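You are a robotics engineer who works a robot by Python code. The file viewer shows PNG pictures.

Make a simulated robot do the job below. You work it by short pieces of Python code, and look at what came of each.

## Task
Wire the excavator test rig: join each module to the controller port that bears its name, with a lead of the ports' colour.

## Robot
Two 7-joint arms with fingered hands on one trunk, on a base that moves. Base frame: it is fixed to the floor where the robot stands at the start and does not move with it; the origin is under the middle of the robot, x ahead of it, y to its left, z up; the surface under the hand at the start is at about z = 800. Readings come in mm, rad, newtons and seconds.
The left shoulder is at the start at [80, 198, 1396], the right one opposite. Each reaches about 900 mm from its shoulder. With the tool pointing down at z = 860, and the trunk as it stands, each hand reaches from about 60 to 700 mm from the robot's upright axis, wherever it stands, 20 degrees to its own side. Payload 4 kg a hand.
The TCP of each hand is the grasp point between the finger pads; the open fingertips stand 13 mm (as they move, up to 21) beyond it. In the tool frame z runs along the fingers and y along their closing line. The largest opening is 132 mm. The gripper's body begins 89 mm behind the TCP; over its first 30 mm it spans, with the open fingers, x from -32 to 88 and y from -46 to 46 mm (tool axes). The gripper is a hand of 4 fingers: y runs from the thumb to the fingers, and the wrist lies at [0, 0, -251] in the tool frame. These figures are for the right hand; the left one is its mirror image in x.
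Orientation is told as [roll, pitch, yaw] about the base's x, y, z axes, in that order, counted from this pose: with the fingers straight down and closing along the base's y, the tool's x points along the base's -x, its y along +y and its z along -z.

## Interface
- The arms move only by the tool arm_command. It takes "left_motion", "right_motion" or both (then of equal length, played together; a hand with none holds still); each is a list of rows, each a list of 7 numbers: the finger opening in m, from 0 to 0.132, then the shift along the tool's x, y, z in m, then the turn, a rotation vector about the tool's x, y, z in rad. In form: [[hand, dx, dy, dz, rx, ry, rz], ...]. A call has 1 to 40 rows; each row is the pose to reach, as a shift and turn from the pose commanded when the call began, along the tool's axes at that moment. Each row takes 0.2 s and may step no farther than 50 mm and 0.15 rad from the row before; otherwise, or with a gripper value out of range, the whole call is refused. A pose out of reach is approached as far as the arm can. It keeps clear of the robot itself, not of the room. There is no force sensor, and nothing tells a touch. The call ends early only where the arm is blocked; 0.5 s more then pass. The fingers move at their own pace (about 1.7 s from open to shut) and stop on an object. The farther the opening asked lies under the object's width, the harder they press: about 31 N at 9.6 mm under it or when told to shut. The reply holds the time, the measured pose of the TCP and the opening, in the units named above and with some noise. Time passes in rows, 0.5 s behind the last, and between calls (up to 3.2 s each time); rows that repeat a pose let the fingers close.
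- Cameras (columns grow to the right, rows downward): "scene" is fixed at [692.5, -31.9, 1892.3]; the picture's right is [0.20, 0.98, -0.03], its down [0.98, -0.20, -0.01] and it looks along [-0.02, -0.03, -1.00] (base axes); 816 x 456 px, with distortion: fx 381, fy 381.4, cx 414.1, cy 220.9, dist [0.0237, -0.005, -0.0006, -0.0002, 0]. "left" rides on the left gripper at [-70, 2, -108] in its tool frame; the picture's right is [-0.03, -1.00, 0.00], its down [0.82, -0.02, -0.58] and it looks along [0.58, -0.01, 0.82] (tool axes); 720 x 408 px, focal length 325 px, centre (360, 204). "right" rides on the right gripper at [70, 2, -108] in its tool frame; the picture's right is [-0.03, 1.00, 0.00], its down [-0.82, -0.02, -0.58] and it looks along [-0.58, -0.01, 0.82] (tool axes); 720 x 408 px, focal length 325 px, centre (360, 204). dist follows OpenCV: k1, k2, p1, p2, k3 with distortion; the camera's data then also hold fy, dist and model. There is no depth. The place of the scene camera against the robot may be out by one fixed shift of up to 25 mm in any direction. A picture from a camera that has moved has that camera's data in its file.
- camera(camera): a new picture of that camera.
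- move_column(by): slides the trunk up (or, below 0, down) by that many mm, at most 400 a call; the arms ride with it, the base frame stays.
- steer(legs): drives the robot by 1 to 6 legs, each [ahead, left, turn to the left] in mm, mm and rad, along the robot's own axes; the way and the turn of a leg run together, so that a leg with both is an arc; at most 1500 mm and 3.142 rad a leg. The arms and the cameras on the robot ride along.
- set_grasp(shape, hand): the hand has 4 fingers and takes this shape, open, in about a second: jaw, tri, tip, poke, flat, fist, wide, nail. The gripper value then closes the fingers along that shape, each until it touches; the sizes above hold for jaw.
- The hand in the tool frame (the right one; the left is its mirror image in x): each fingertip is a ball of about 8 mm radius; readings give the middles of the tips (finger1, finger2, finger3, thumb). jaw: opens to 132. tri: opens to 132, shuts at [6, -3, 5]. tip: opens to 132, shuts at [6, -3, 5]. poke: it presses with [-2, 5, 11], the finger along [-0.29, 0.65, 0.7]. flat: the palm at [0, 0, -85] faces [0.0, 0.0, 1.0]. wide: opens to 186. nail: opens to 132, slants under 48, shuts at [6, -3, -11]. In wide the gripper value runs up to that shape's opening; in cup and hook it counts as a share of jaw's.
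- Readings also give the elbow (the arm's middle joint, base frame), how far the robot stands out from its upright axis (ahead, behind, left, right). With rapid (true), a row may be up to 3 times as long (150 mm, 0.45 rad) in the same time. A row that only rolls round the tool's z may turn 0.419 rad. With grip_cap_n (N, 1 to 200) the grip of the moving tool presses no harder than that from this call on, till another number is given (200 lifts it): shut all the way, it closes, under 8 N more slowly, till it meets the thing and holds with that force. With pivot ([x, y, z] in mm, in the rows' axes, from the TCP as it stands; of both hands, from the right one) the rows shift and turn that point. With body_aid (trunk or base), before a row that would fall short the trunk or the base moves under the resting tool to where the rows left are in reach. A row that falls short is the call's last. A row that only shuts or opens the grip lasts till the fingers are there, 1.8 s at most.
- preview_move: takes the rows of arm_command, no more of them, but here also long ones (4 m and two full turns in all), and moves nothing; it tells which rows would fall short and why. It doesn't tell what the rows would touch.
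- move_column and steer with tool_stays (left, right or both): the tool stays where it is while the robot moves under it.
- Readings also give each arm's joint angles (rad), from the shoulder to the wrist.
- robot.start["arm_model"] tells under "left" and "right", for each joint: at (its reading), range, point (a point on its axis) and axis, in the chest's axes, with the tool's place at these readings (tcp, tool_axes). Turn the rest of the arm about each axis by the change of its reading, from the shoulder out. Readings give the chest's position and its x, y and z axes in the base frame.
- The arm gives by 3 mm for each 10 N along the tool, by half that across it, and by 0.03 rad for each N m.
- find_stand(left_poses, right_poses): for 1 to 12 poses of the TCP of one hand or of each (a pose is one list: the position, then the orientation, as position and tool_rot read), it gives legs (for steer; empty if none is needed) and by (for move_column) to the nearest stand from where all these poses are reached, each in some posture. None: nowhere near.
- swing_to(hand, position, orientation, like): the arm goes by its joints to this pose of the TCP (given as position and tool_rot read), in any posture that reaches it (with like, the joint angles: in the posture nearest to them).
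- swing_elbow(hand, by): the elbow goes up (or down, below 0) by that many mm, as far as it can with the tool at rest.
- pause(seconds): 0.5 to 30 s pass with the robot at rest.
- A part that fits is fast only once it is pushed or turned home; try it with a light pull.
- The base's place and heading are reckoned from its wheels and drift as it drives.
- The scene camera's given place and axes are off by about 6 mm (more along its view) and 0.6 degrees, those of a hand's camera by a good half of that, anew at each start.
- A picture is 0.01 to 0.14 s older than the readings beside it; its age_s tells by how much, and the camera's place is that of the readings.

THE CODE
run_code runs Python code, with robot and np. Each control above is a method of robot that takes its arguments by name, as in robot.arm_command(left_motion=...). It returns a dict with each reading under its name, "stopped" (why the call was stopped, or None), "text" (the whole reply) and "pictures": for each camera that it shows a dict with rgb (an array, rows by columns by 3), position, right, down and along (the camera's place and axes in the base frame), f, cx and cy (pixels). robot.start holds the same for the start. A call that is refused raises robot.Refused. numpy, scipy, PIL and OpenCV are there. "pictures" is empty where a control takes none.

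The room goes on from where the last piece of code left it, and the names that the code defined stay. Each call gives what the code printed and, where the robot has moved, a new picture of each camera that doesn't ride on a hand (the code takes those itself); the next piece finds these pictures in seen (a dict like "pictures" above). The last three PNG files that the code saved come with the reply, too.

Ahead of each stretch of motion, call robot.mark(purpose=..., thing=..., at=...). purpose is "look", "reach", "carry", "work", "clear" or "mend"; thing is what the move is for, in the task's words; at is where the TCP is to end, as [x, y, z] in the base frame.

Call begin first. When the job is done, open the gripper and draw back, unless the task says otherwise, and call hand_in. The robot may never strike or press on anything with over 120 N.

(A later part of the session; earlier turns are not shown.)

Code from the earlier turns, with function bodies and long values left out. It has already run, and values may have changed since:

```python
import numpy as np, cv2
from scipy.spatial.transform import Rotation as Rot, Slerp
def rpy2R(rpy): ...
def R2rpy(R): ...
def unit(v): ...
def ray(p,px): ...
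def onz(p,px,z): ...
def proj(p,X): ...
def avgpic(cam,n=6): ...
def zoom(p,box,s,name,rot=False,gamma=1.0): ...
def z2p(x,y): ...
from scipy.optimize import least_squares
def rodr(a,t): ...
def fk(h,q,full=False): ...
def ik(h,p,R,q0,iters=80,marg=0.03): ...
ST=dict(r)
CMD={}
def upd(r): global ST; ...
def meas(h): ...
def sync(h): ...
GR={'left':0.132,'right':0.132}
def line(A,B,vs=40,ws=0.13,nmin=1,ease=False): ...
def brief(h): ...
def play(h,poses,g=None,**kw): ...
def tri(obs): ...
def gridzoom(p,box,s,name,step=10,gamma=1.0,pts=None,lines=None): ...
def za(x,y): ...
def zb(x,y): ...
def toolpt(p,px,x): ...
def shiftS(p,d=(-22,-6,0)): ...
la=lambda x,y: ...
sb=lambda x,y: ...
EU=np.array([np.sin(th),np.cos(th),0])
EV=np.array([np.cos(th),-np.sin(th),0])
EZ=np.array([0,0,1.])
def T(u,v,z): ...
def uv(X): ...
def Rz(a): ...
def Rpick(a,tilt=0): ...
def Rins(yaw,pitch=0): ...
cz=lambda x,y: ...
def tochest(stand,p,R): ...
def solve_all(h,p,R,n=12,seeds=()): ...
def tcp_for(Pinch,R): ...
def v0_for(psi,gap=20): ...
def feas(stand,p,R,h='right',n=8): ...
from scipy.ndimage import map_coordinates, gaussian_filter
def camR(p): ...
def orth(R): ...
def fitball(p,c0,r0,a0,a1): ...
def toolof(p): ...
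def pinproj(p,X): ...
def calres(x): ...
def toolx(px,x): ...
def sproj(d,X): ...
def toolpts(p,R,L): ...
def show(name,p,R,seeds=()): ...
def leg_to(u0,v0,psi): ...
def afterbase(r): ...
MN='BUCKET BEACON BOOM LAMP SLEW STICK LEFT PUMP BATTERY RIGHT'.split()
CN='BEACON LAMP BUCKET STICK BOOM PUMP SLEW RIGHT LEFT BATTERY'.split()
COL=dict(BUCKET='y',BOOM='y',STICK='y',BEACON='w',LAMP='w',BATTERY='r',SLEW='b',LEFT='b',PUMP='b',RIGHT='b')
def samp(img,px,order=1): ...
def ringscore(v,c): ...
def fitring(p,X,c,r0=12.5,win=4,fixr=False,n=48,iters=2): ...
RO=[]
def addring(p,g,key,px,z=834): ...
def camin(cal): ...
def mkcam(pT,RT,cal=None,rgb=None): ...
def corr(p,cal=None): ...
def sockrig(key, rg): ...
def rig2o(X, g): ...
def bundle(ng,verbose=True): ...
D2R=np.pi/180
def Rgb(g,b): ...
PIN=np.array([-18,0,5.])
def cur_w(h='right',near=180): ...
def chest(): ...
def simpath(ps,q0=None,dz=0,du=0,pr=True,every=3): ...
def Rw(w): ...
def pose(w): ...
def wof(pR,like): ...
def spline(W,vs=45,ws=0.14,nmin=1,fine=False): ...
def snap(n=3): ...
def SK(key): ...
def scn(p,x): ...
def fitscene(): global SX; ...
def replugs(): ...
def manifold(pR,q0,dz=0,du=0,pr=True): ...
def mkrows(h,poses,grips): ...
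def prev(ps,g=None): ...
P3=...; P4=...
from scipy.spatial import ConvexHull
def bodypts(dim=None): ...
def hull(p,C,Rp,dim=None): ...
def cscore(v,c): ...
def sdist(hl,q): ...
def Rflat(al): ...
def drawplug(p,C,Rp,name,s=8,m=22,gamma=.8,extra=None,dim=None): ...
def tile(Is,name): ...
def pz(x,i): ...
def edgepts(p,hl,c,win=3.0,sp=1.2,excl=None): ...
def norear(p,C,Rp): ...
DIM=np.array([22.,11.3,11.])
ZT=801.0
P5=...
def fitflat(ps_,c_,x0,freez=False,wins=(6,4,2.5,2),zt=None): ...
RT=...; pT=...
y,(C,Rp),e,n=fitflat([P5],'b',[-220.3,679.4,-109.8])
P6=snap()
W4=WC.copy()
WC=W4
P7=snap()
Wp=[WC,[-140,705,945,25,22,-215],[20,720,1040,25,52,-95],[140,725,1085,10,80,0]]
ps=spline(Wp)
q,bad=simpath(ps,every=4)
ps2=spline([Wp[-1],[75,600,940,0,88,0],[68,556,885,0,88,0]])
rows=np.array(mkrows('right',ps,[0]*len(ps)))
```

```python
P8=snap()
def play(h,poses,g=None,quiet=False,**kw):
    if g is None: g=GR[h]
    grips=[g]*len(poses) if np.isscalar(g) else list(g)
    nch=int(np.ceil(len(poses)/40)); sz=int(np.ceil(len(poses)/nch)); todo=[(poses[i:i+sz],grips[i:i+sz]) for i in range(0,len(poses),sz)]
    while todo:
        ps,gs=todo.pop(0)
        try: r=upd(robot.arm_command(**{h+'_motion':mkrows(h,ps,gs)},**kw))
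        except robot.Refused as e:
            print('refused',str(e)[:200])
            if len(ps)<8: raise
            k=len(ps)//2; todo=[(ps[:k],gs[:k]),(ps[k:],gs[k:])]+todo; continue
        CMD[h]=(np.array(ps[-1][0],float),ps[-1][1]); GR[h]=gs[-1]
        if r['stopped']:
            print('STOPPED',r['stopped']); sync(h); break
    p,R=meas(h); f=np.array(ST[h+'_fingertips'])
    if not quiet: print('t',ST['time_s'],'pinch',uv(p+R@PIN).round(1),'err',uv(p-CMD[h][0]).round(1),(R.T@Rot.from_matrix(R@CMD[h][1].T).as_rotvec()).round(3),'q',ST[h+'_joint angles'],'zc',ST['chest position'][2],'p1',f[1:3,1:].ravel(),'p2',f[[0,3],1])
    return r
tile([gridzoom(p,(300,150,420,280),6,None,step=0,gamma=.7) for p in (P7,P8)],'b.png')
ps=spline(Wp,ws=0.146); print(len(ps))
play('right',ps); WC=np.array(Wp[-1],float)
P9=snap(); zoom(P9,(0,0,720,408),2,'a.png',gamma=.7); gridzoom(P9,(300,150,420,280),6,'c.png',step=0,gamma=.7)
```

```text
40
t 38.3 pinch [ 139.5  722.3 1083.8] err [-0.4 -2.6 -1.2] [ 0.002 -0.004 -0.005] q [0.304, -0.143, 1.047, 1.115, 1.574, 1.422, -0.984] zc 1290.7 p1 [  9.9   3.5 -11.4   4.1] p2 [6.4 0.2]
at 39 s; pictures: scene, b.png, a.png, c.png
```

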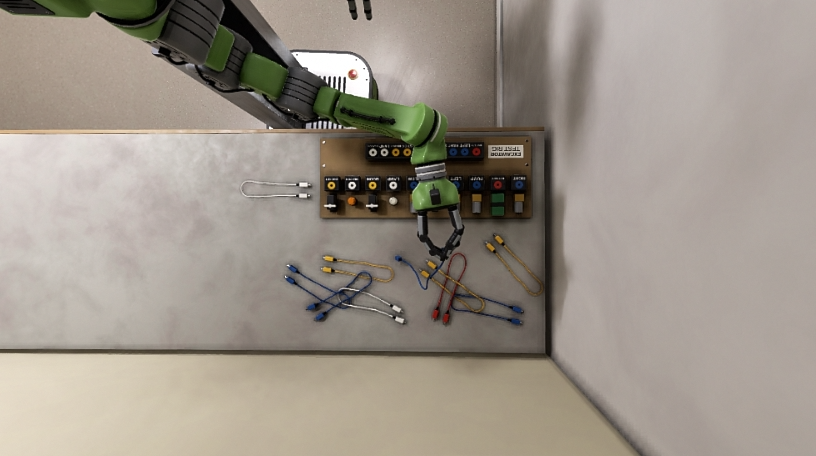

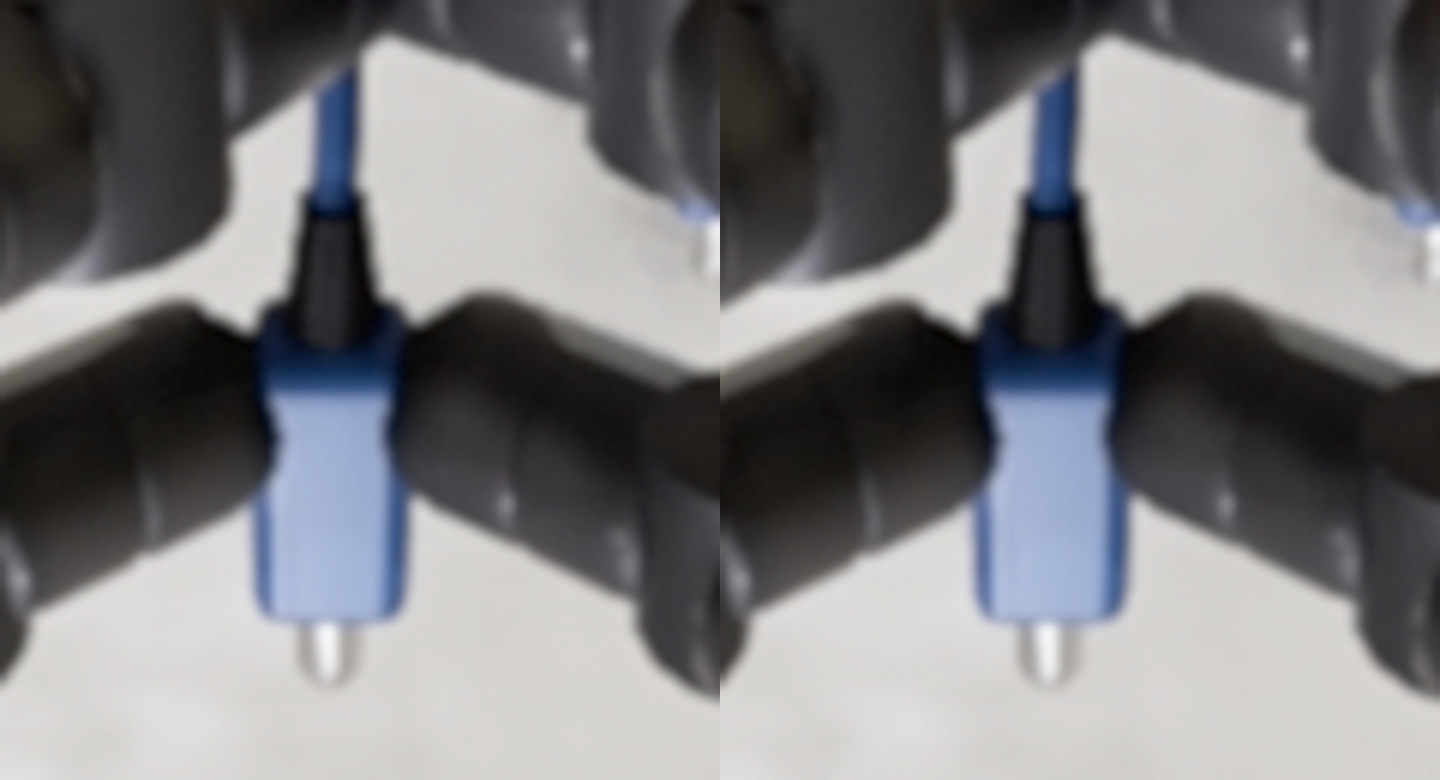

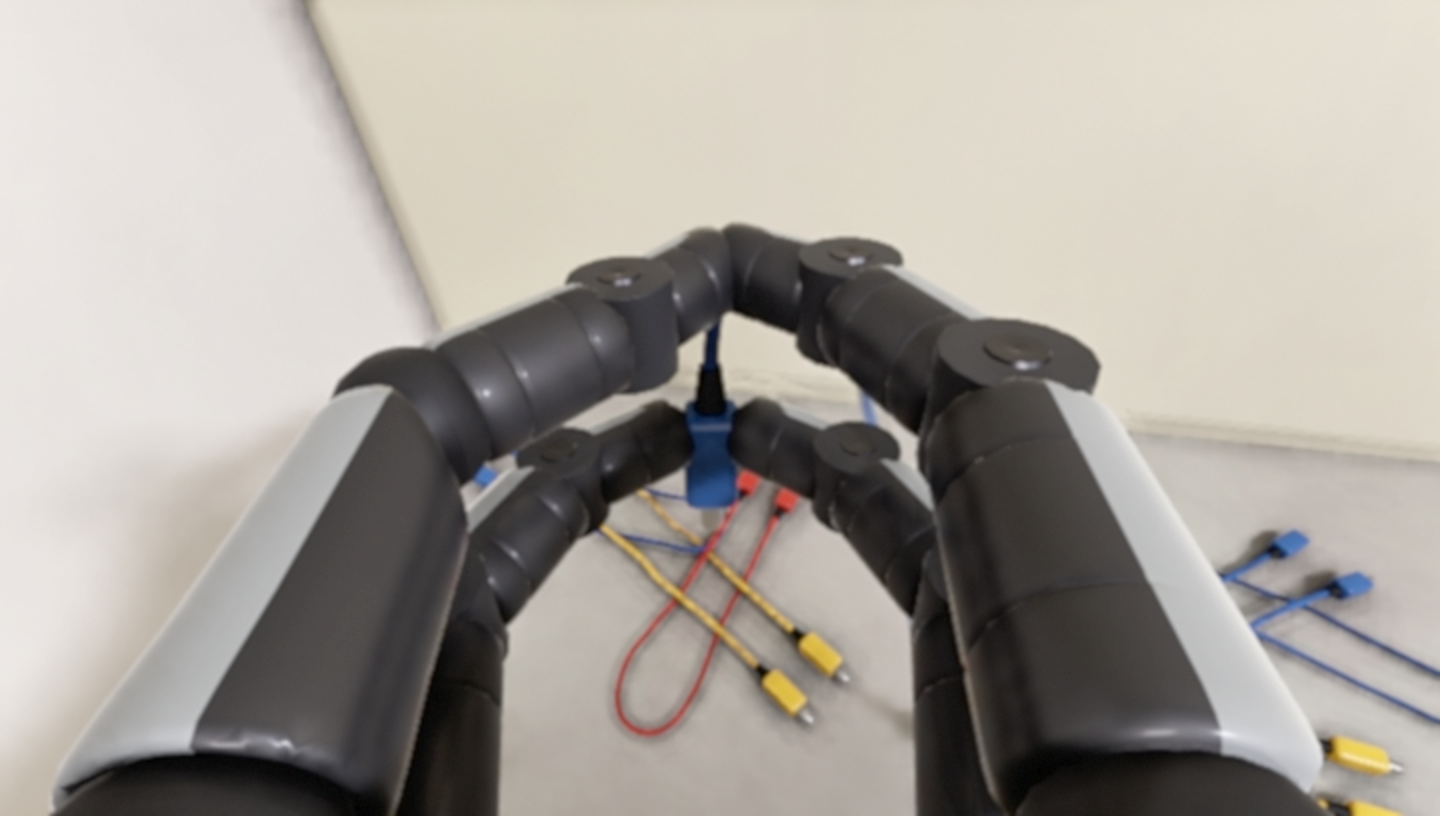

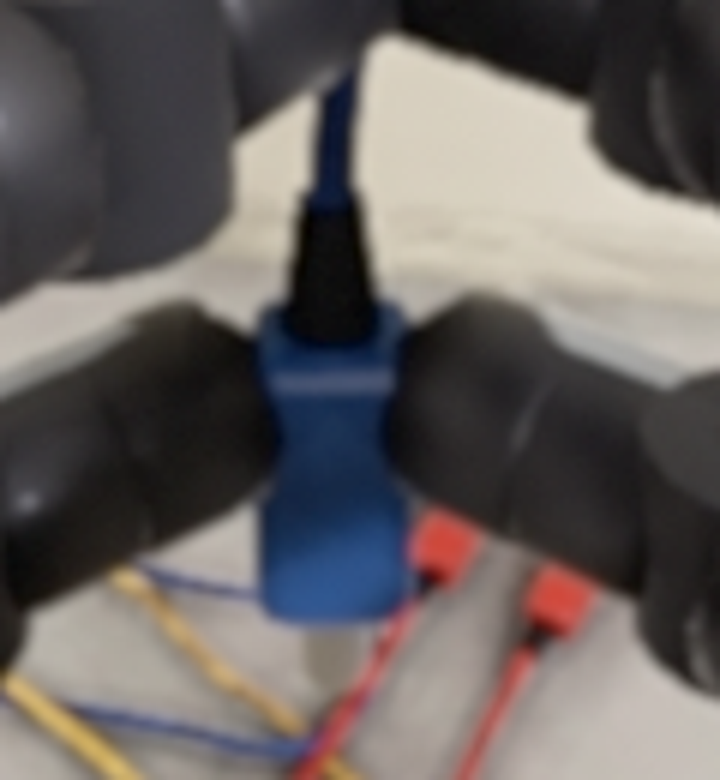

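```python
sk=uv(SK(('m','SLEW'))); print(sk)
Wh=np.array([sk[0],sk[1]-1.5,834+28+15,0,89,0])
ps=spline([WC,[80,610,945,2,88,0],Wh],vs=40)
if prev(ps):
    play('right',ps); WC=Wh
    P10=snap(4); zoom(P10,(0,0,720,408),2,'a.png',gamma=.7); gridzoom(P10,(290,170,430,320),7,'c.png',step=10,gamma=.7)
```

```text
[ 66.255 556.335 832.81 ]
t 41.2 pinch [ 66.9 554.4 879.1] err [ 0.6 -0.4  2.1] [ 0.007 -0.    -0.001] q [-0.143, -0.201, 0.667, 0.922, 0.918, 2.047, -0.501] zc 1290.4 p1 [  9.9   3.5 -11.4   4.1] p2 [6.4 0.2]
at 42 s; pictures: scene, a.png, c.png
```

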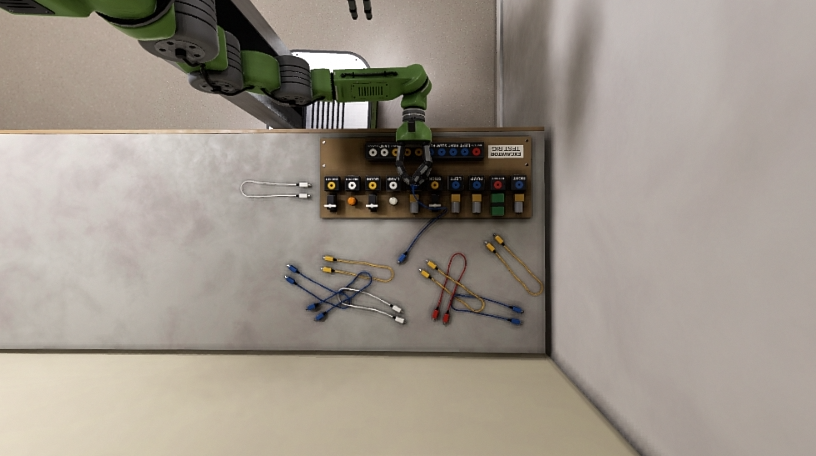

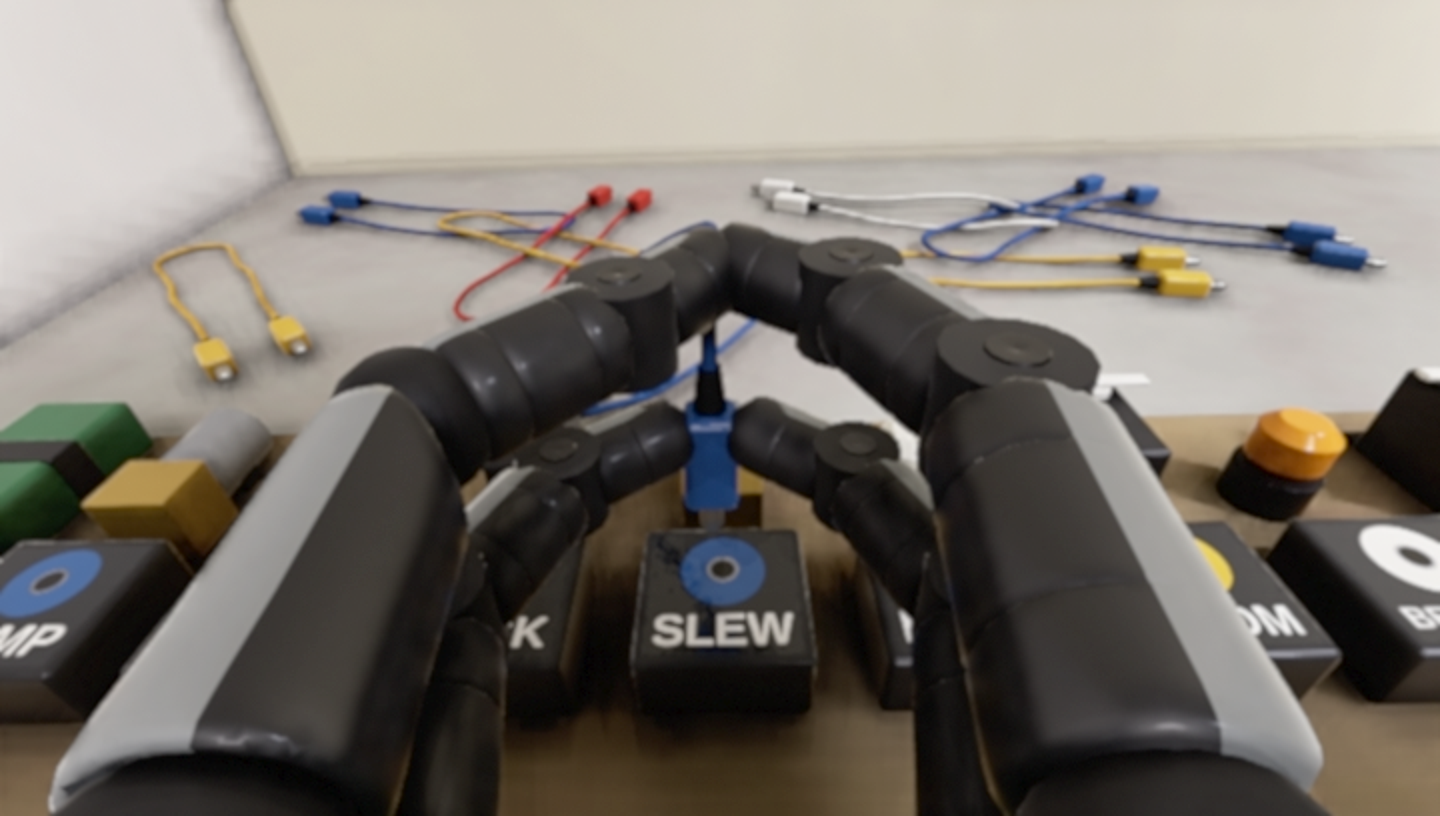

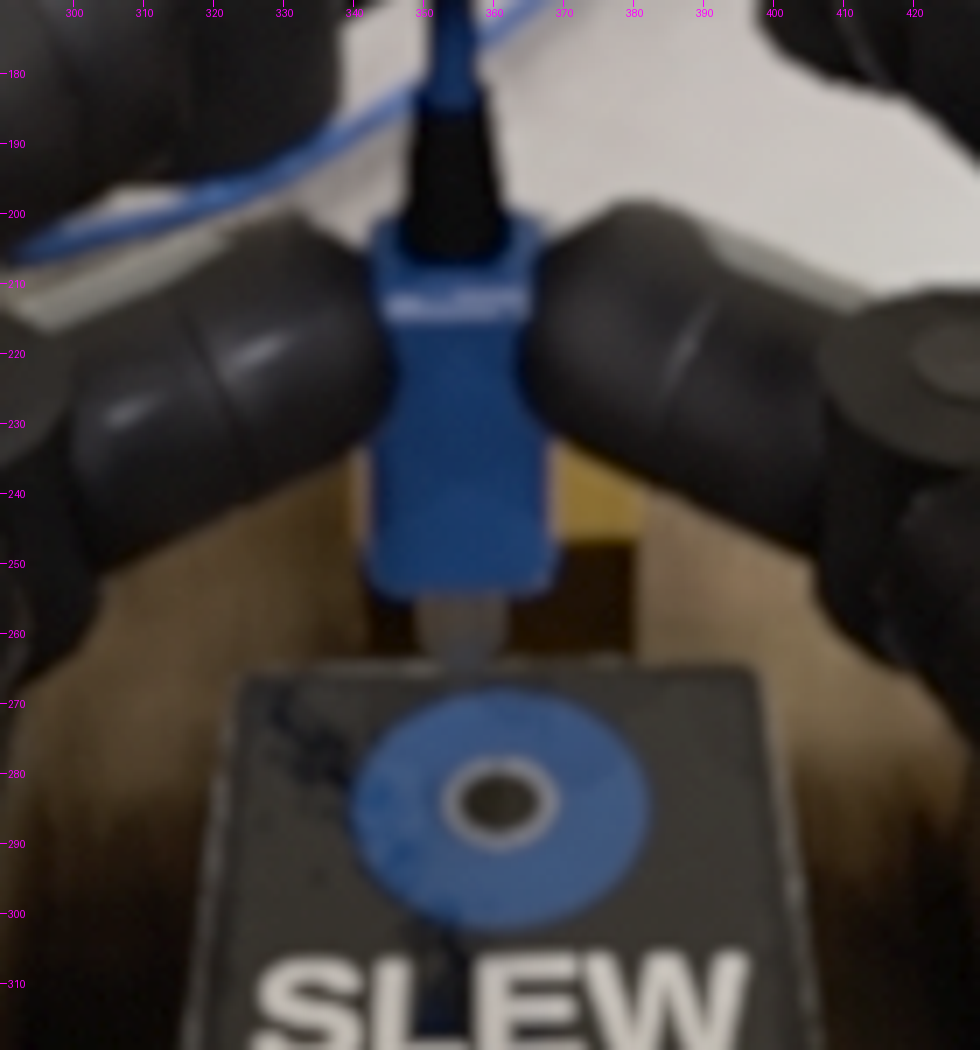

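```python
def addring(p,g,key,px=None,z=None,pr=True):
    pc=corr(p); X0=SK(key) if px is None else onz(pc,px,SK(key)[2] if z is None else z)
    X,r_,ni,pts=fitring(pc,X0,COL[key[1]],r0=11.1,win=4)
    if pr: print(g,key,uv(X).round(1),uv(X-SK(key)).round(1),round(r_,2),ni)
    RO.append(dict(p=p,g=g,key=key,px=pinproj(pc,X)[0],ni=ni,pts=pinproj(pc,pts))); return X,r_,ni
addring(P10,1,('m','SLEW'),np.array([722,570])/2-.5); addring(P10,1,('m','PUMP'),np.array([50,581])/2-.5); addring(P10,1,('m','BEACON'),np.array([1413,555])/2-.5)
for o in RO[-3:]: print(o['px'])
CAL,RG,GG=bundle(2); GC=GG[1].copy(); print(camin(CAL)[0])
for o in RO:
    if o['ni']>=45:
        X,r_,ni,pts=fitring(corr(o['p']),onz(corr(o['p']),o['px'],sockrig(o['key'],RG)[2]),COL[o['key'][1]],r0=11.1,win=3); print(o['key'],round(r_,2),end='; ')
```

```text
1 ('m', 'SLEW') [ 66.1 556.8 832.8] [-0.1  0.5  0. ] 10.77 48
1 ('m', 'PUMP') [240.1 554.7 832.8] [ 0.2 -0.5  0. ] 10.82 35
1 ('m', 'BEACON') [-108.1  558.6  832.8] [-0.8  1.2  0. ] 11.13 29
[360.973 284.354]
[ 24.233 290.583]
[707.663 278.505]
cal [2.1   2.141 6.258] [ 0.185  0.045 -0.037] sd [0.231 0.27  0.292] [0.098 0.067 0.077]
rig [-162.943   58.079  558.165  832.389  -45.847   32.033  466.049  832.718] [0.474 0.168 0.794 0.591 0.668 0.116 0.657 0.669]
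G [ 0.    -3.551 -0.942 -0.008]
D [[ 0.117 -0.015  0.535  0.    -0.     0.   ]
 [-0.117  0.015 -0.142 -0.001  0.    -0.   ]
 [ 0.119 -0.333 -0.033 -0.    -0.     0.001]
 [-0.151  0.22   0.089  0.     0.    -0.   ]
 [ 0.031  0.101 -0.419  0.001 -0.    -0.001]]
rms 0.5787379860138021 110
[ 0.9  1.  -0.1 -1.  -0.4  1.  -1.3  0.   0.4  0.5 -0.4 -1.9  0.6 -0.1  1.9 -2. ]
[  64.587    3.556 -104.123]
('c', 'BEACON') 11.13; ('c', 'LAMP') 11.11; ('m', 'BUCKET') 11.1; ('m', 'BEACON') 11.25; ('m', 'BOOM') 11.0; ('m', 'LAMP') 11.22; ('c', 'BEACON') 10.97; ('m', 'BUCKET') 10.96; ('c', 'STICK') 10.92; ('c', 'PUMP') 10.76; ('c', 'RIGHT') 10.84; ('c', 'LEFT') 10.92; ('c', 'BATTERY') 11.06; ('m', 'BUCKET') 10.8; ('m', 'SLEW') 10.8;
at 42 s; pictures: none, as the robot has not moved
```

```python
# dims: L,W,H,bootL,bootR0,bootR1,pinL,pinR
DM=np.array([22.,11.2,11.0,10.,3.6,2.3,10.,2.75])
_an=np.linspace(0,2*np.pi,24,endpoint=False)
def circ(x,r): return np.stack([np.full(24,x),r*np.cos(_an),r*np.sin(_an)],1)
def parts(p,C,Rp,dm):
    L,W,H,bl,b0,b1,pl,pr=dm
    def hl(P): q=pinproj(p,C+P@Rp.T); return q[ConvexHull(q).vertices]
    body=hl(bodypts(dm[:3])); boot=hl(np.vstack([circ(-L/2,b0),circ(-L/2-bl,b1)]))
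    pin=hl(np.vstack([circ(L/2,pr),circ(L/2+pl-1.5,pr),circ(L/2+pl-0.5,pr-0.5),circ(L/2+pl,pr-1.3)]))
    ed=pinproj(p,C+np.array([[-L/2,-W/2+2.5,H/2],[-L/2,W/2-2.5,H/2]])@Rp.T)
    return body,boot,pin,ed
def contour(hl,sp=1.0):
    cl=np.vstack([hl,hl[:1]]); seg=np.diff(cl,axis=0); ln=np.linalg.norm(seg,axis=1)+1e-9; S=np.r_[0,np.cumsum(ln)]
    s=np.arange(0,S[-1],sp); i=np.searchsorted(S,s,side='right')-1; q=cl[i]+seg[i]*((s-S[i])/ln[i])[:,None]
    n=np.stack([seg[i,1],-seg[i,0]],1)/ln[i][:,None]; n*=np.sign(((q-hl.mean(0))*n).sum(1))[:,None]; return q,n
def ycc(p):
    if 'ycc' not in p:
        im=255*(p['rgb']/255.)**0.9; Y=im@[.299,.587,.114]; p['ycc']=np.stack([Y,(im[...,2]-Y)*.45,(im[...,0]-Y)*.5],-1)
    return p['ycc']
def findedge(p,q,n,win,thr=3.0):
    ts=np.arange(-win-1.5,win+1.51,0.1); out=[]; im=ycc(p)
    if len(q)==0: return np.zeros((0,3))
    px=(q[:,None,:]+ts[None,:,None]*n[:,None,:]); v=samp(im,px.reshape(-1,2)).reshape(len(q),len(ts),3)
    d=np.linalg.norm(np.gradient(gaussian_filter(v,(0,4,0)),axis=1),axis=2)*10
    for j in range(len(q)):
        dd=d[j]; k=np.where((dd[1:-1]>dd[:-2])&(dd[1:-1]>=dd[2:]))[0]+1; k=k[(abs(ts[k])<=win)&(dd[k]>thr)]
        if len(k)==0: continue
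        k=k[np.argmax(dd[k]*np.exp(-(ts[k]/win)**2*.7))]; out.append(np.r_[px[j,k],min(1,dd[k]/12)**.5])
    return np.array(out).reshape(-1,3)
def getedges(p,C,Rp,dm,win,balls=None):
    body,boot,pin,ed=parts(p,C,Rp,dm); ax=unit(np.diff(pinproj(p,np.array([C,C+Rp[:,0]])),axis=0)[0])
    def free(q):
        k=np.ones(len(q),bool)
        if balls is not None:
            for b,r_ in balls: k&=np.linalg.norm(q-b,axis=1)>r_
        return k
    q,n=contour(body); k=free(q)&(sdist(boot,q)>2); e0=findedge(p,q[k],n[k],win)
    q,n=contour(boot); k=(sdist(body,q)>2)&(abs(n@ax)<0.5)&free(q); e1=findedge(p,q[k],n[k],win)
    q,n=contour(pin); k=sdist(body,q)>1.5; e2=findedge(p,q[k],n[k],min(win,1.5))
    q=ed[0]+np.linspace(0,1,12)[:,None]*(ed[1]-ed[0]); e3=findedge(p,q,np.tile(ax,(12,1)),win)
    cq=pinproj(p,C+np.array([[-dm[0]/2-dm[3],y,np.sqrt(1.65**2-y*y)] for y in np.linspace(-.9,.9,6)])@Rp.T); e4=findedge(p,cq,np.tile(ax,(6,1)),win)
    return [e0,e1,e2,e3,e4]
def edres(p,C,Rp,dm,E,w=(1,1,.6,.5,1.5)):
    body,boot,pin,ed=parts(p,C,Rp,dm); r=[sdist(h,e[:,:2])*e[:,2]*ww for h,e,ww in zip((body,boot,pin),E,w)]
    t=unit(ed[1]-ed[0]); n=np.array([-t[1],t[0]]); r.append((E[3][:,:2]-ed[0])@n*E[3][:,2]*w[3])
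    cq=pinproj(p,C+Rp@np.array([-dm[0]/2-dm[3],0,1.55]))[0]; r.append((E[4][:,:2]-cq)@n*E[4][:,2]*w[4])
    return np.concatenate(r)
def show_(p,C,Rp,dm=None,E=None,s=8,m=14,gamma=.7,extra=None,lines=True):
    dm=DM if dm is None else dm; body,boot,pin,ed=parts(p,C,Rp,dm); allp=np.vstack([body,boot,pin]+([] if extra is None else [extra]))
    x0,y0=np.maximum(allp.min(0)-m,0).astype(int); x1,y1=np.minimum(allp.max(0)+m,[720,408]).astype(int)
    L=[]
    for h in (body,boot,pin): L+=list(zip(h,np.roll(h,-1,0)))
    L.append((ed[0],ed[1])); I=gridzoom(p,(x0,y0,x1,y1),s,None,step=10,gamma=gamma,lines=L if lines else None,pts=extra)
    if E is not None:
        from PIL import ImageDraw
        D=ImageDraw.Draw(I)
        for e in np.vstack(E): X,Y=(e[0]+.5-x0)*s,(e[1]+.5-y0)*s; D.ellipse([X-1,Y-1,X+1,Y+1],fill=(255,0,0))
    return I
RIN=np.array([[-1.,0,0],[0,1,0],[0,0,-1]]).T
def inh(p,h):
    pT,RT=p['tool']; return pT+RT@h[:3],RT@Rot.from_rotvec(h[3:]).as_matrix()@RIN
def ballsof(p):
    pT,RT=p['tool']; f=p['raw']['tips']; return [(pinproj(p,pT+RT@np.array([-18,f[i,1],4.5]))[0],21.5) for i in (1,2)]+[(pinproj(p,pT+RT@np.array([18,f[i,1],5]))[0],26) for i in (0,3)]
print(RIN,np.linalg.det(RIN))
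h=np.array([-24.5,-0.7,6.,0,0,0])
flat=[(P4,np.array([-220.45,679.5,-110.])),(P5,np.array([-219.7,676.75,-109.5])),(P4,np.array([-286.2,828.7,-123.])),(P3,np.array([-220.3,679.4,-110.]))]
hp=[P8,P9,P10]
x=np.r_[DM,np.concatenate([f[1] for f in flat]),h,h,h]
def allposes(x):
    o=[(p,T(x[8+3*i],x[9+3*i],ZT+x[2]/2),Rflat(x[10+3*i])) for i,(p,_) in enumerate(flat)]
    return o+[(p,*inh(p,x[20+6*i:26+6*i])) for i,p in enumerate(hp)]
for win in (3,2,1.5,1.5):
    E=[getedges(p,C,Rp,x[:8],win,ballsof(p) if p is not P4 and p is not P3 else None) for p,C,Rp in allposes(x)]
    def res(y):
        Hh=y[20:].reshape(3,6)
        return np.concatenate([edres(p,C,Rp,y[:8],e) for (p,C,Rp),e in zip(allposes(y),E)]+[(y[:8]-DM)/1.,(Hh[:,2]-6)/1.5,Hh[:,3]/.02,np.diff(Hh[:,2])/.2])
    s=least_squares(res,x,loss='cauchy',f_scale=0.4 if win<2.5 else 1,x_scale='jac'); x=s.x
print(x[:8]); print(x[8:20].reshape(-1,3)); Hh=x[20:].reshape(3,6); print(np.c_[Hh[:,:3],np.degrees(Hh[:,3:])]); print(np.median(abs(s.fun)))
tile([show_(p,C,Rp,x[:8],e,s=7,m=8) for (p,C,Rp),e in list(zip(allposes(x),E))[1:] if p is not P3],'a.png')
```

```text
[[-1.  0.  0.]
 [ 0.  1.  0.]
 [ 0.  0. -1.]] 1.0
[20.803 11.43  10.886 11.811  3.837  2.259 10.112  2.757]
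[[-221.266  679.198 -110.118]
 [-220.614  676.499 -109.661]
 [-287.01   828.863 -122.788]
 [-221.164  678.72  -109.919]]
[[-27.872  -1.152   9.185   0.211  -2.18    2.156]
 [-27.722  -0.977   9.189  -0.093  -3.4     1.146]
 [-28.278  -1.08    9.188   0.011  -7.103   0.752]]
0.17136925685159565
at 42 s; pictures: a.png
```

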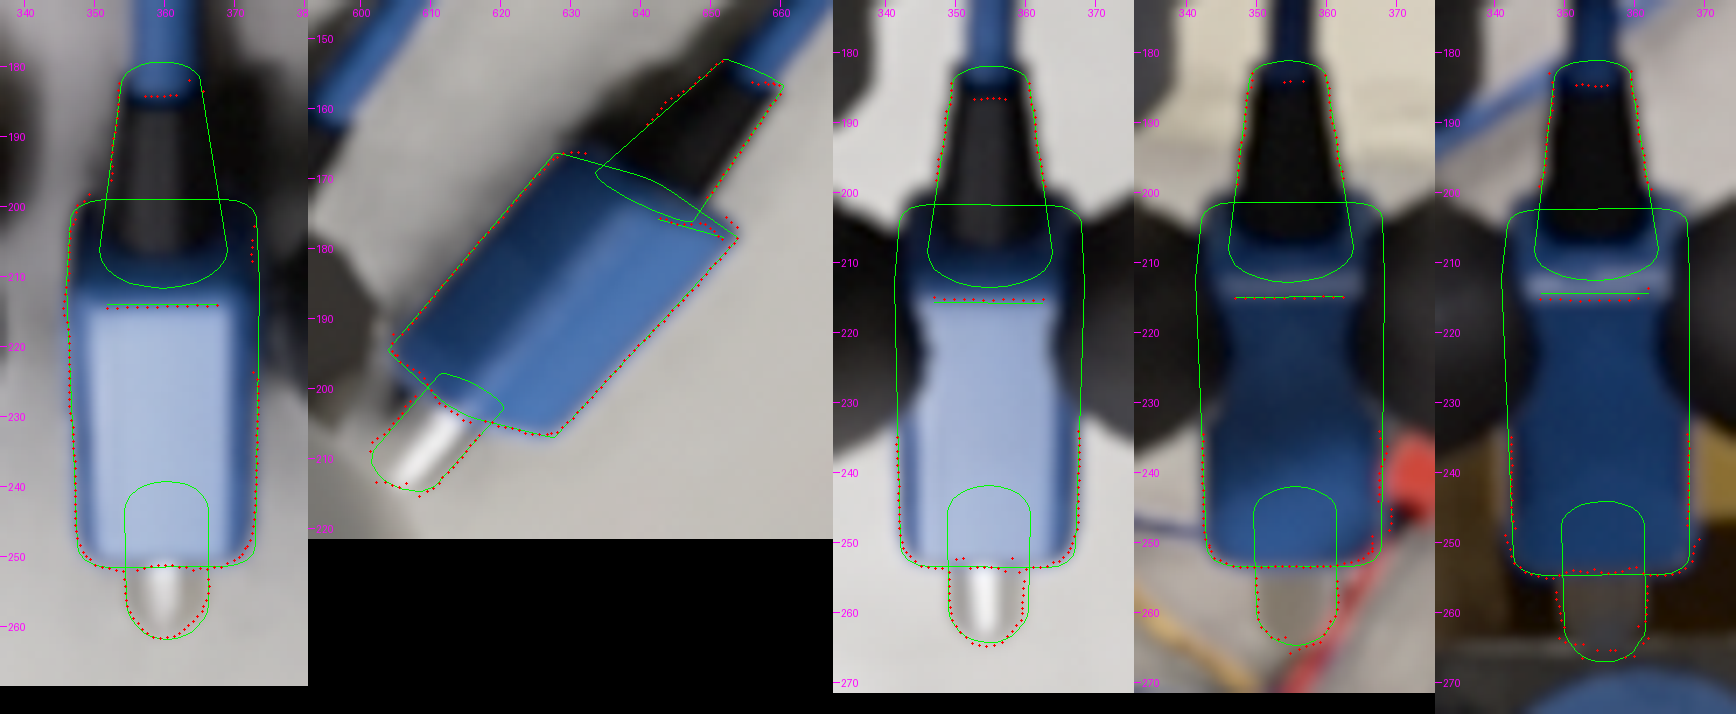

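```python
DM=np.array([20.8,11.3,10.9,11.8,3.8,2.25,10.1,2.75]); DIM=DM[:3].copy(); TIPX=DM[0]/2+DM[6]
def fitflat2(p,x0,balls=None,wins=(2.5,1.5,1.5)):
    x=np.array(x0[:3],float); f=lambda y:(T(y[0],y[1],ZT+DM[2]/2),Rflat(y[2]))
    for win in wins:
        E=getedges(p,*f(x),DM,win,balls); s=least_squares(lambda y:edres(p,*f(y),DM,E),x,loss='cauchy',f_scale=0.4 if win<2 else 1); x=s.x
    return x,f(x),E
def hfrom(p,C,Rp):
    pT,RT=p['tool']; return np.r_[RT.T@(C-pT),Rot.from_matrix(RT.T@Rp@RIN.T).as_rotvec()]
def hpar(h0,y):  # y: dx,dy,dz, rx,ry,rz about the pinch
    Rr=Rot.from_rotvec(y[3:]).as_matrix(); piv=np.array([-18,h0[1],5.]); return np.r_[piv+Rr@(h0[:3]-piv)+y[:3],Rot.from_matrix(Rr@Rot.from_rotvec(h0[3:]).as_matrix()).as_rotvec()]
def fithand(ps_,h0,y0=None,wins=(4,2.5,1.5,1.5),sg=0.35):
    f=ps_[0]['raw']['tips']; y=np.array([0,(f[1,1]+f[2,1])/2-h0[1],0,0,-0.03,0]) if y0 is None else np.array(y0,float)
    for win in wins:
        E=[getedges(p,*inh(p,hpar(h0,y)),DM,win,ballsof(p)) for p in ps_]
        s=least_squares(lambda z:np.concatenate([edres(p,*inh(p,hpar(h0,z)),DM,e,w=(1,1,.5,.4,.6))/np.sqrt(len(ps_)) for p,e in zip(ps_,E)]+[np.repeat([z[0]/sg,z[2]/sg,z[3]/.03],8)*.3]),y,loss='cauchy',f_scale=0.5 if win<2 else 1.2,x_scale=[1,1,1,.04,.04,.04]); y=s.x
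    return y,hpar(h0,y),E
x5,(C,Rp),E=fitflat2(P5,[-220.6,676.5,-109.6],ballsof(P5)); H0=hfrom(P5,C,Rp); print(x5,H0)
for p in (P6,P8,P9,P10):
    y,hh,E=fithand([p],H0); print(y[:3],np.degrees(y[3:]),'tip',hh[:3]+Rot.from_rotvec(hh[3:]).as_matrix()@RIN[:,0]*TIPX)
y,HH,E=fithand([P8,P9,P10],H0); print(y[:3],np.degrees(y[3:]))
C,Rp=inh(P10,HH); tip=C+Rp[:,0]*TIPX
X,r_,ni,_=fitring(P10,SK(('m','SLEW')),'b',r0=11); print('tip',uv(tip),'axis',uv(Rp[:,0]),'socket',uv(X),r_,ni)
```

```text
[-220.602  676.487 -109.609] [-25.428   1.243   7.721  -0.003  -0.001   0.015]
[ 0.258 -0.916  0.109] [-0.872  2.341  1.432] tip [-45.519  -0.625   8.958]
[-0.409 -2.111 -0.174] [ 0.554 -2.287  1.32 ] tip [-46.405  -1.839   6.404]
[-0.388 -2.093 -0.123] [-0.068 -2.46   0.319] tip [-46.402  -1.309   6.378]
[-0.733 -2.231 -0.115] [ 0.144 -4.261  0.019] tip [-46.782  -1.308   5.503]
[-0.496 -2.158 -0.11 ] [ 0.117 -2.535  0.664]
tip [ 68.438 555.266 850.585] axis [ 0.025 -0.063 -0.998] socket [ 66.155 557.18  832.389] 10.803356046586263 48
at 42 s; pictures: none, as the robot has not moved
```

```python
def aim(p,hh,X,dz,lean=0.,off=(0,0)):
    # commanded pose that puts the tip dz over X, plug upright but for `lean` degrees (hand pitched down)
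    pT,RT=p['tool']; C,Rp=inh(p,hh); a=Rp[:,0]; tip=C+a*TIPX
    f=unit([RT[0,2],RT[1,2],0]); want=-EZ*np.cos(lean*D2R)-f*np.sin(lean*D2R)
    ax=np.cross(a,want); Rr=Rot.from_rotvec(unit(ax)*np.arcsin(np.linalg.norm(ax))).as_matrix()
    pn=X+EZ*dz+EU*off[0]+EV*off[1]+Rr@(pT-tip); pc,Rc=p['cmd']
    return pn+(pc-pT),Rr@Rc
_snap=snap
def snap(n=3):
    q=_snap(n); q['cmd']=CMD['right']; return q
P10['cmd']=CMD['right']
y,HH,E=fithand([P8,P9,P10,P10],H0); print(np.degrees(y[3:]))
A=aim(P10,HH,X,3.0,lean=0.7)
play('right',line(CMD['right'],A,vs=7,ws=0.03))
P11=snap(4)
def look(p,key,h0,y0=None,name='a.png',X0=None,pr=True):
    y,hh,E=fithand([p],h0,y0,wins=(4,2.5,1.5,1.5) if y0 is None else (2,1.5,1.5)); C,Rp=inh(p,hh); tip=C+Rp[:,0]*TIPX
    X,r_,ni,pts=fitring(p,SK(key) if X0 is None else X0,COL[key[1]],r0=10.9,win=3)
    if pr: print('inhand',y[:3].round(2),np.degrees(y[3:]).round(1),'tip-socket',uv(tip-X).round(2),'axis',np.degrees(uv(Rp[:,0])[:2]).round(1),'socket',uv(X).round(1),'dS',uv(X-SK(key))[:2].round(1),'r %.2f n %d'%(r_,ni))
    I=show_(p,C,Rp,None,E,s=7,m=10,extra=np.vstack([pinproj(p,pts),pinproj(p,X)])); I2=show_(p,C,Rp,None,None,s=7,m=10,extra=pinproj(p,np.array([X+EV*-11,X+EU*11,X-EU*11])),lines=False)
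    if name: tile([I,I2],name)
    return y,hh,X
y11,H11,X11=look(P11,('m','SLEW'),H0,y)
```

```text
[ 0.03  -2.863  0.455]
t 42.6 pinch [ 65.8 553.8 862.1] err [ 1.1 -1.6  0.3] [ 0.006 -0.001  0.002] q [-0.145, -0.14, 0.597, 0.838, 0.864, 2.068, -0.443] zc 1290.4 p1 [  9.9   3.5 -11.4   4.1] p2 [6.4 0.2]
inhand [-0.44 -1.75 -0.2 ] [ 8.9 -1.9 -0.1] tip-socket [-0.26  1.46  1.34] axis [-0.6  0.1] socket [ 66.6 554.9 832.4] dS [ 0.3 -1.8] r 10.67 n 38
Traceback (most recent call last):
  File "code35", line 24, in <module>
    y11,H11,X11=look(P11,('m','SLEW'),H0,y)
                ~~~~^^^^^^^^^^^^^^^^^^^^^^^
  File "code35", line 21, in look
    I=show_(p,C,Rp,None,E,s=7,m=10,extra=np.vstack([pinproj(p,pts),pinproj(p,X)])); I2=show_(p,C,Rp,None,None,s=7,m=10,extra=pinproj(p,np.array([X+EV*-11,X+EU*11,X-EU*11])),lines=False)
  File "code33", line 58, in show_
    for e in np.vstack(E): X,Y=(e[0]+.5-x0)*s,(e[1]+.5-y0)*s; D.ellipse([X-1,Y-1,X+1,Y+1],fill=(255,0,0))
             ~~~~~~~~~^^^
ValueError: setting an array element with a sequence. The requested array has an inhomogeneous shape after 1 dimensions. The detected shape was (5,) + inhomogeneous part.
at 43 s; pictures: scene
```

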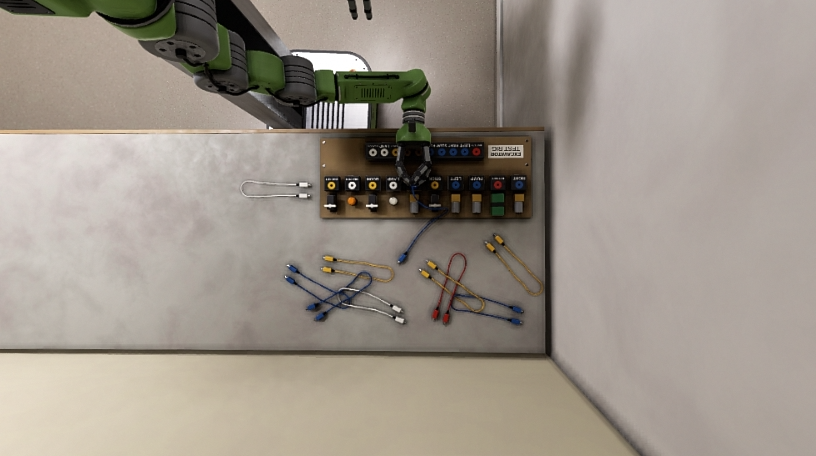

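```python
def fithand(ps_,h0,y0=None,wins=(4,2.5,1.5,1.5),sg=0.35):
    f=ps_[0]['raw']['tips']; y=np.array([0,(f[1,1]+f[2,1])/2-h0[1],0,0,-0.04,0]) if y0 is None else np.array(y0,float)
    for win in wins:
        E=[getedges(p,*inh(p,hpar(h0,y)),DM,win,ballsof(p)) for p in ps_]
        s=least_squares(lambda z:np.concatenate([edres(p,*inh(p,hpar(h0,z)),DM,e,w=(1,1,.5,.4,.6))/np.sqrt(len(ps_)) for p,e in zip(ps_,E)]+[np.repeat([z[0]/sg,z[2]/sg,z[3]/.02],24)*.17]),y,loss='cauchy',f_scale=0.5 if win<2 else 1.2,x_scale=[1,1,1,.04,.04,.04]); y=s.x
    return y,hpar(h0,y),E[-1]
y11,H11,X11=look(P11,('m','SLEW'),H0,y)
C,Rp=inh(P11,HH); print(uv(C+Rp[:,0]*TIPX-X11))
print(P10['tool'][1].T@(P10['raw']['position']-P10['tool'][0]),P11['tool'][1].T@(P11['raw']['position']-P11['tool'][0]))
```

```text
inhand [-0.37 -1.96 -0.25] [ 0.6 -1.6 -1.2] tip-socket [-0.88  1.63  1.43] axis [-1.5  0.5] socket [ 66.6 554.9 832.4] dS [ 0.3 -1.8] r 10.67 n 38
[0.104 1.124 1.225]
[  68.764    2.115 -109.433] [  69.944    2.729 -108.978]
at 43 s; pictures: a.png
```

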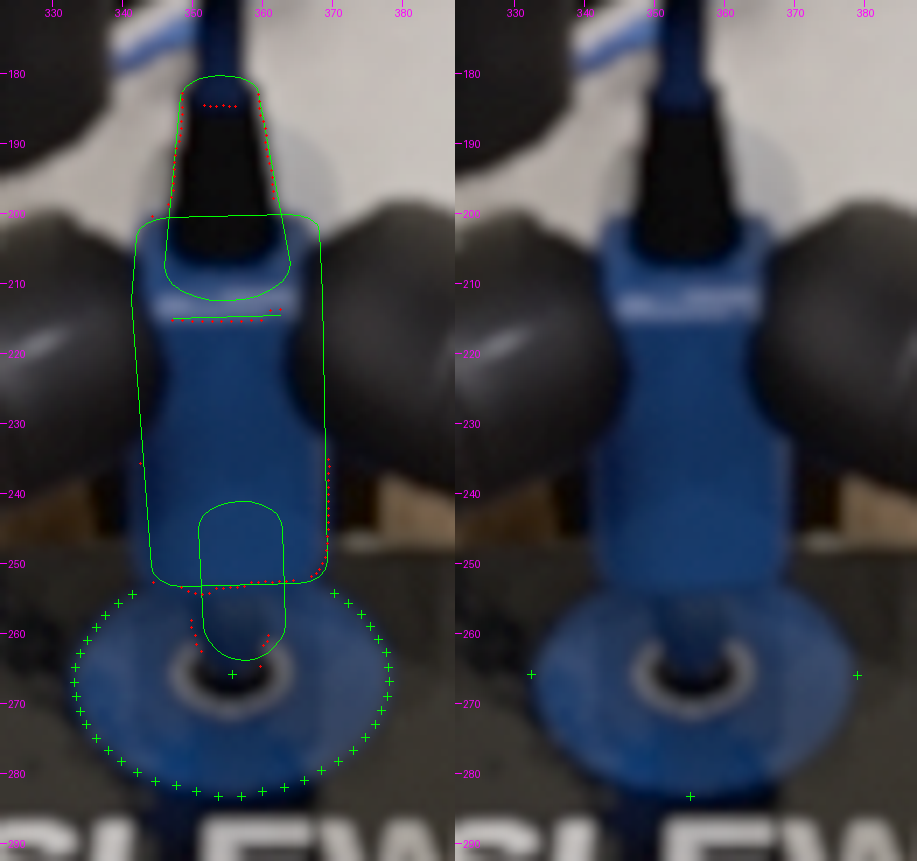

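```python
KEYS=[('m',n) for n in MN]+[('c',n) for n in CN]
RINGR=10.9
def ringedges(p,X,c,win=2.5,n=48):
    if 'sm' not in p: p['sm']=gaussian_filter(p['rgb'].astype(float),(0.5,0.5,0))
    rs=np.arange(RINGR-win-1.3,RINGR+win+1.3,0.05); out=[]
    for a in np.linspace(0,2*np.pi,n,endpoint=False):
        Q=X+np.outer(rs,[np.cos(a),np.sin(a),0]); px=pinproj(p,Q)
        if px.min()<1 or px[:,0].max()>718 or px[:,1].max()>406: continue
        v=samp(p['sm'],px); sc=ringscore(v,c); d=-np.gradient(gaussian_filter(sc,5)); d[:26]=-9; d[-26:]=-9; i=np.argmax(d)
        vi=v[i-25]; hi,lo=sc[i-25],sc[i+25]
        ok={'y':vi[0]>1.5*vi[2]+5 and hi>40,'b':vi[2]>1.3*vi[0]+5,'r':vi[0]>1.6*vi[1],'w':vi.min()>95 and vi.max()<1.25*vi.min()}[c]
        if ok and hi-lo>(45 if c=='w' else 16) and lo<0.6*hi: out.append(px[i])
    return np.array(out).reshape(-1,2)
def moved(p,x):
    pT,RT=p['tool']; q=mkcam(pT+x[:3],Rot.from_rotvec(x[3:6]).as_matrix()@RT,None,p['rgb'])
    for k in ('raw','ycc','sm','cmd'):
        if k in p: q[k]=p[k]
    return q
def planepts(p,px,z):
    D=np.outer((px[:,0]-p['cx'])/p['f'],p['right'])+np.outer((px[:,1]-p['cy'])/p['f'],p['down'])+p['along']
    return p['position']+D*((z-p['position'][2])/D[:,2])[:,None]
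def pnp(p,target=None,wins=(5,2,1.5),skip=(),pr=True):
    x=np.zeros(6)
    vis=[k for k in KEYS if k not in skip and (SK(k)-p['position'])@p['along']>60 and (lambda q:-15<q[0]<735 and -15<q[1]<423)(pinproj(p,SK(k))[0])]
    for win in wins:
        q=moved(p,x); E={k:ringedges(q,SK(k),COL[k[1]],win) for k in vis}; E={k:e for k,e in E.items() if len(e)>=14}
        ks=list(E)
        def res(y):
            q=moved(p,y); r=[]
            for i,k in enumerate(ks):
                P_=planepts(q,E[k],SK(k)[2]); r.append((np.linalg.norm(P_-SK(k),axis=1)-RINGR-y[6+i])*(2 if k==target else 1)*190/np.linalg.norm(SK(k)-p['position']))
            return np.concatenate(r+[np.repeat(y[:3]/2.5,9)*.15,np.repeat(y[3:6]/.002,9)*.15,np.repeat(y[6:]/.15,9)*.15])
        s=least_squares(res,np.r_[x,np.zeros(len(ks))],loss='cauchy',f_scale=0.3 if win<3 else 1.0,x_scale=np.r_[1,1,1,.005,.005,.005,np.ones(len(ks))*.3]); x=s.x[:6]
    if pr: print('pnp d',uv(x[:3]).round(2),'rot',x[3:].round(4),{k[0]+k[1]:(len(E[k]),round(s.x[6+i],2)) for i,k in enumerate(ks)},'med %.2f'%np.median(abs(s.fun)))
    q=moved(p,x); q['rings']=E; return q
for p in (P10,P11):
    q=pnp(p,('m','SLEW')); C,Rp=inh(q,HH); print(uv(C+Rp[:,0]*TIPX-SK(('m','SLEW'))),np.degrees(uv(Rp[:,0])[:2]))
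```

```text
pnp d [ 0.08 -0.08 -0.3 ] rot [ 0.001  0.001 -0.001] {'mBEACON': (29, np.float64(0.06)), 'mSLEW': (48, np.float64(-0.13)), 'mPUMP': (35, np.float64(-0.07))} med 0.07
[ 2.174 -1.694 17.871] [ 1.302 -3.981]
pnp d [-0.44  0.76  1.  ] rot [ 0.002  0.001 -0.001] {'mBEACON': (22, np.float64(0.02)), 'mBOOM': (30, np.float64(-0.02)), 'mSLEW': (40, np.float64(-0.13)), 'mLEFT': (24, np.float64(-0.09)), 'mPUMP': (18, np.float64(-0.09))} med 0.09
[0.063 0.037 2.216] [ 0.272 -0.811]
at 43 s; pictures: none, as the robot has not moved
```

```python
def shifted(A,dz=0,pitch=0,du=0,dv=0,df=0):
    # move by dz, pitch the hand down by `pitch` degrees about the pinch
    p,R=A; piv=p+R@PIN; R2=R@Rot.from_rotvec([0,-pitch*D2R,0]).as_matrix(); f=unit([R[0,2],R[1,2],0])
    return piv+EZ*dz+EU*du+EV*dv+f*df-R2@PIN,R2
A=CMD['right']; print(wof(A,WC),wof(shifted(A,0,1),WC))
robot.mark(purpose='work',thing='blue plug into the SLEW module',at=list(map(float,shifted(A,-14)[0])))
ps=[shifted(A,-3),shifted(A,-6),shifted(A,-9,.2),shifted(A,-12,.4),shifted(A,-14.2,.6)]
play('right',ps)
P12=snap(4)
def seat(p,key,hh,name='a.png',refit=None):
    q=pnp(p,None,skip=(key,)); C,Rp=inh(q,hh); X=SK(key)
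    print('tip-socket if no slip',uv(C+Rp[:,0]*TIPX-X).round(2))
    Rs=np.stack([-EZ,unit(q['tool'][1][:,1]*[1,1,0]),np.cross(-EZ,unit(q['tool'][1][:,1]*[1,1,0]))],1); Cs=X+EZ*(TIPX-9.5)
    I=show_(q,Cs,Rs,None,None,s=7,m=18); I2=show_(q,Cs,Rs,None,None,s=7,m=18,lines=False); tile([I,I2],name); return q
q=seat(P12,('m','SLEW'),HH); zoom(P12,(0,0,720,408),2,'b.png',gamma=.7)
```

```text
[ 64.675 555.328 861.769   0.029  92.245   1.241] [ 64.675 555.328 861.769   0.007  91.245   1.241]
t 44.0 pinch [ 65.7 553.2 851.5] err [ 1.  -2.2  3.9] [-0.006  0.007  0.005] q [-0.145, -0.094, 0.555, 0.791, 0.866, 2.079, -0.405] zc 1290.2 p1 [  9.9   3.5 -11.4   4.1] p2 [6.4 0.2]
pnp d [0.34 0.66 0.02] rot [-0.     0.001  0.001] {'mBOOM': (48, np.float64(-0.01)), 'mLEFT': (48, np.float64(-0.16))} med 0.08
tip-socket if no slip [ 0.7  -0.62 -9.38]
at 44 s; pictures: scene, a.png, b.png
```

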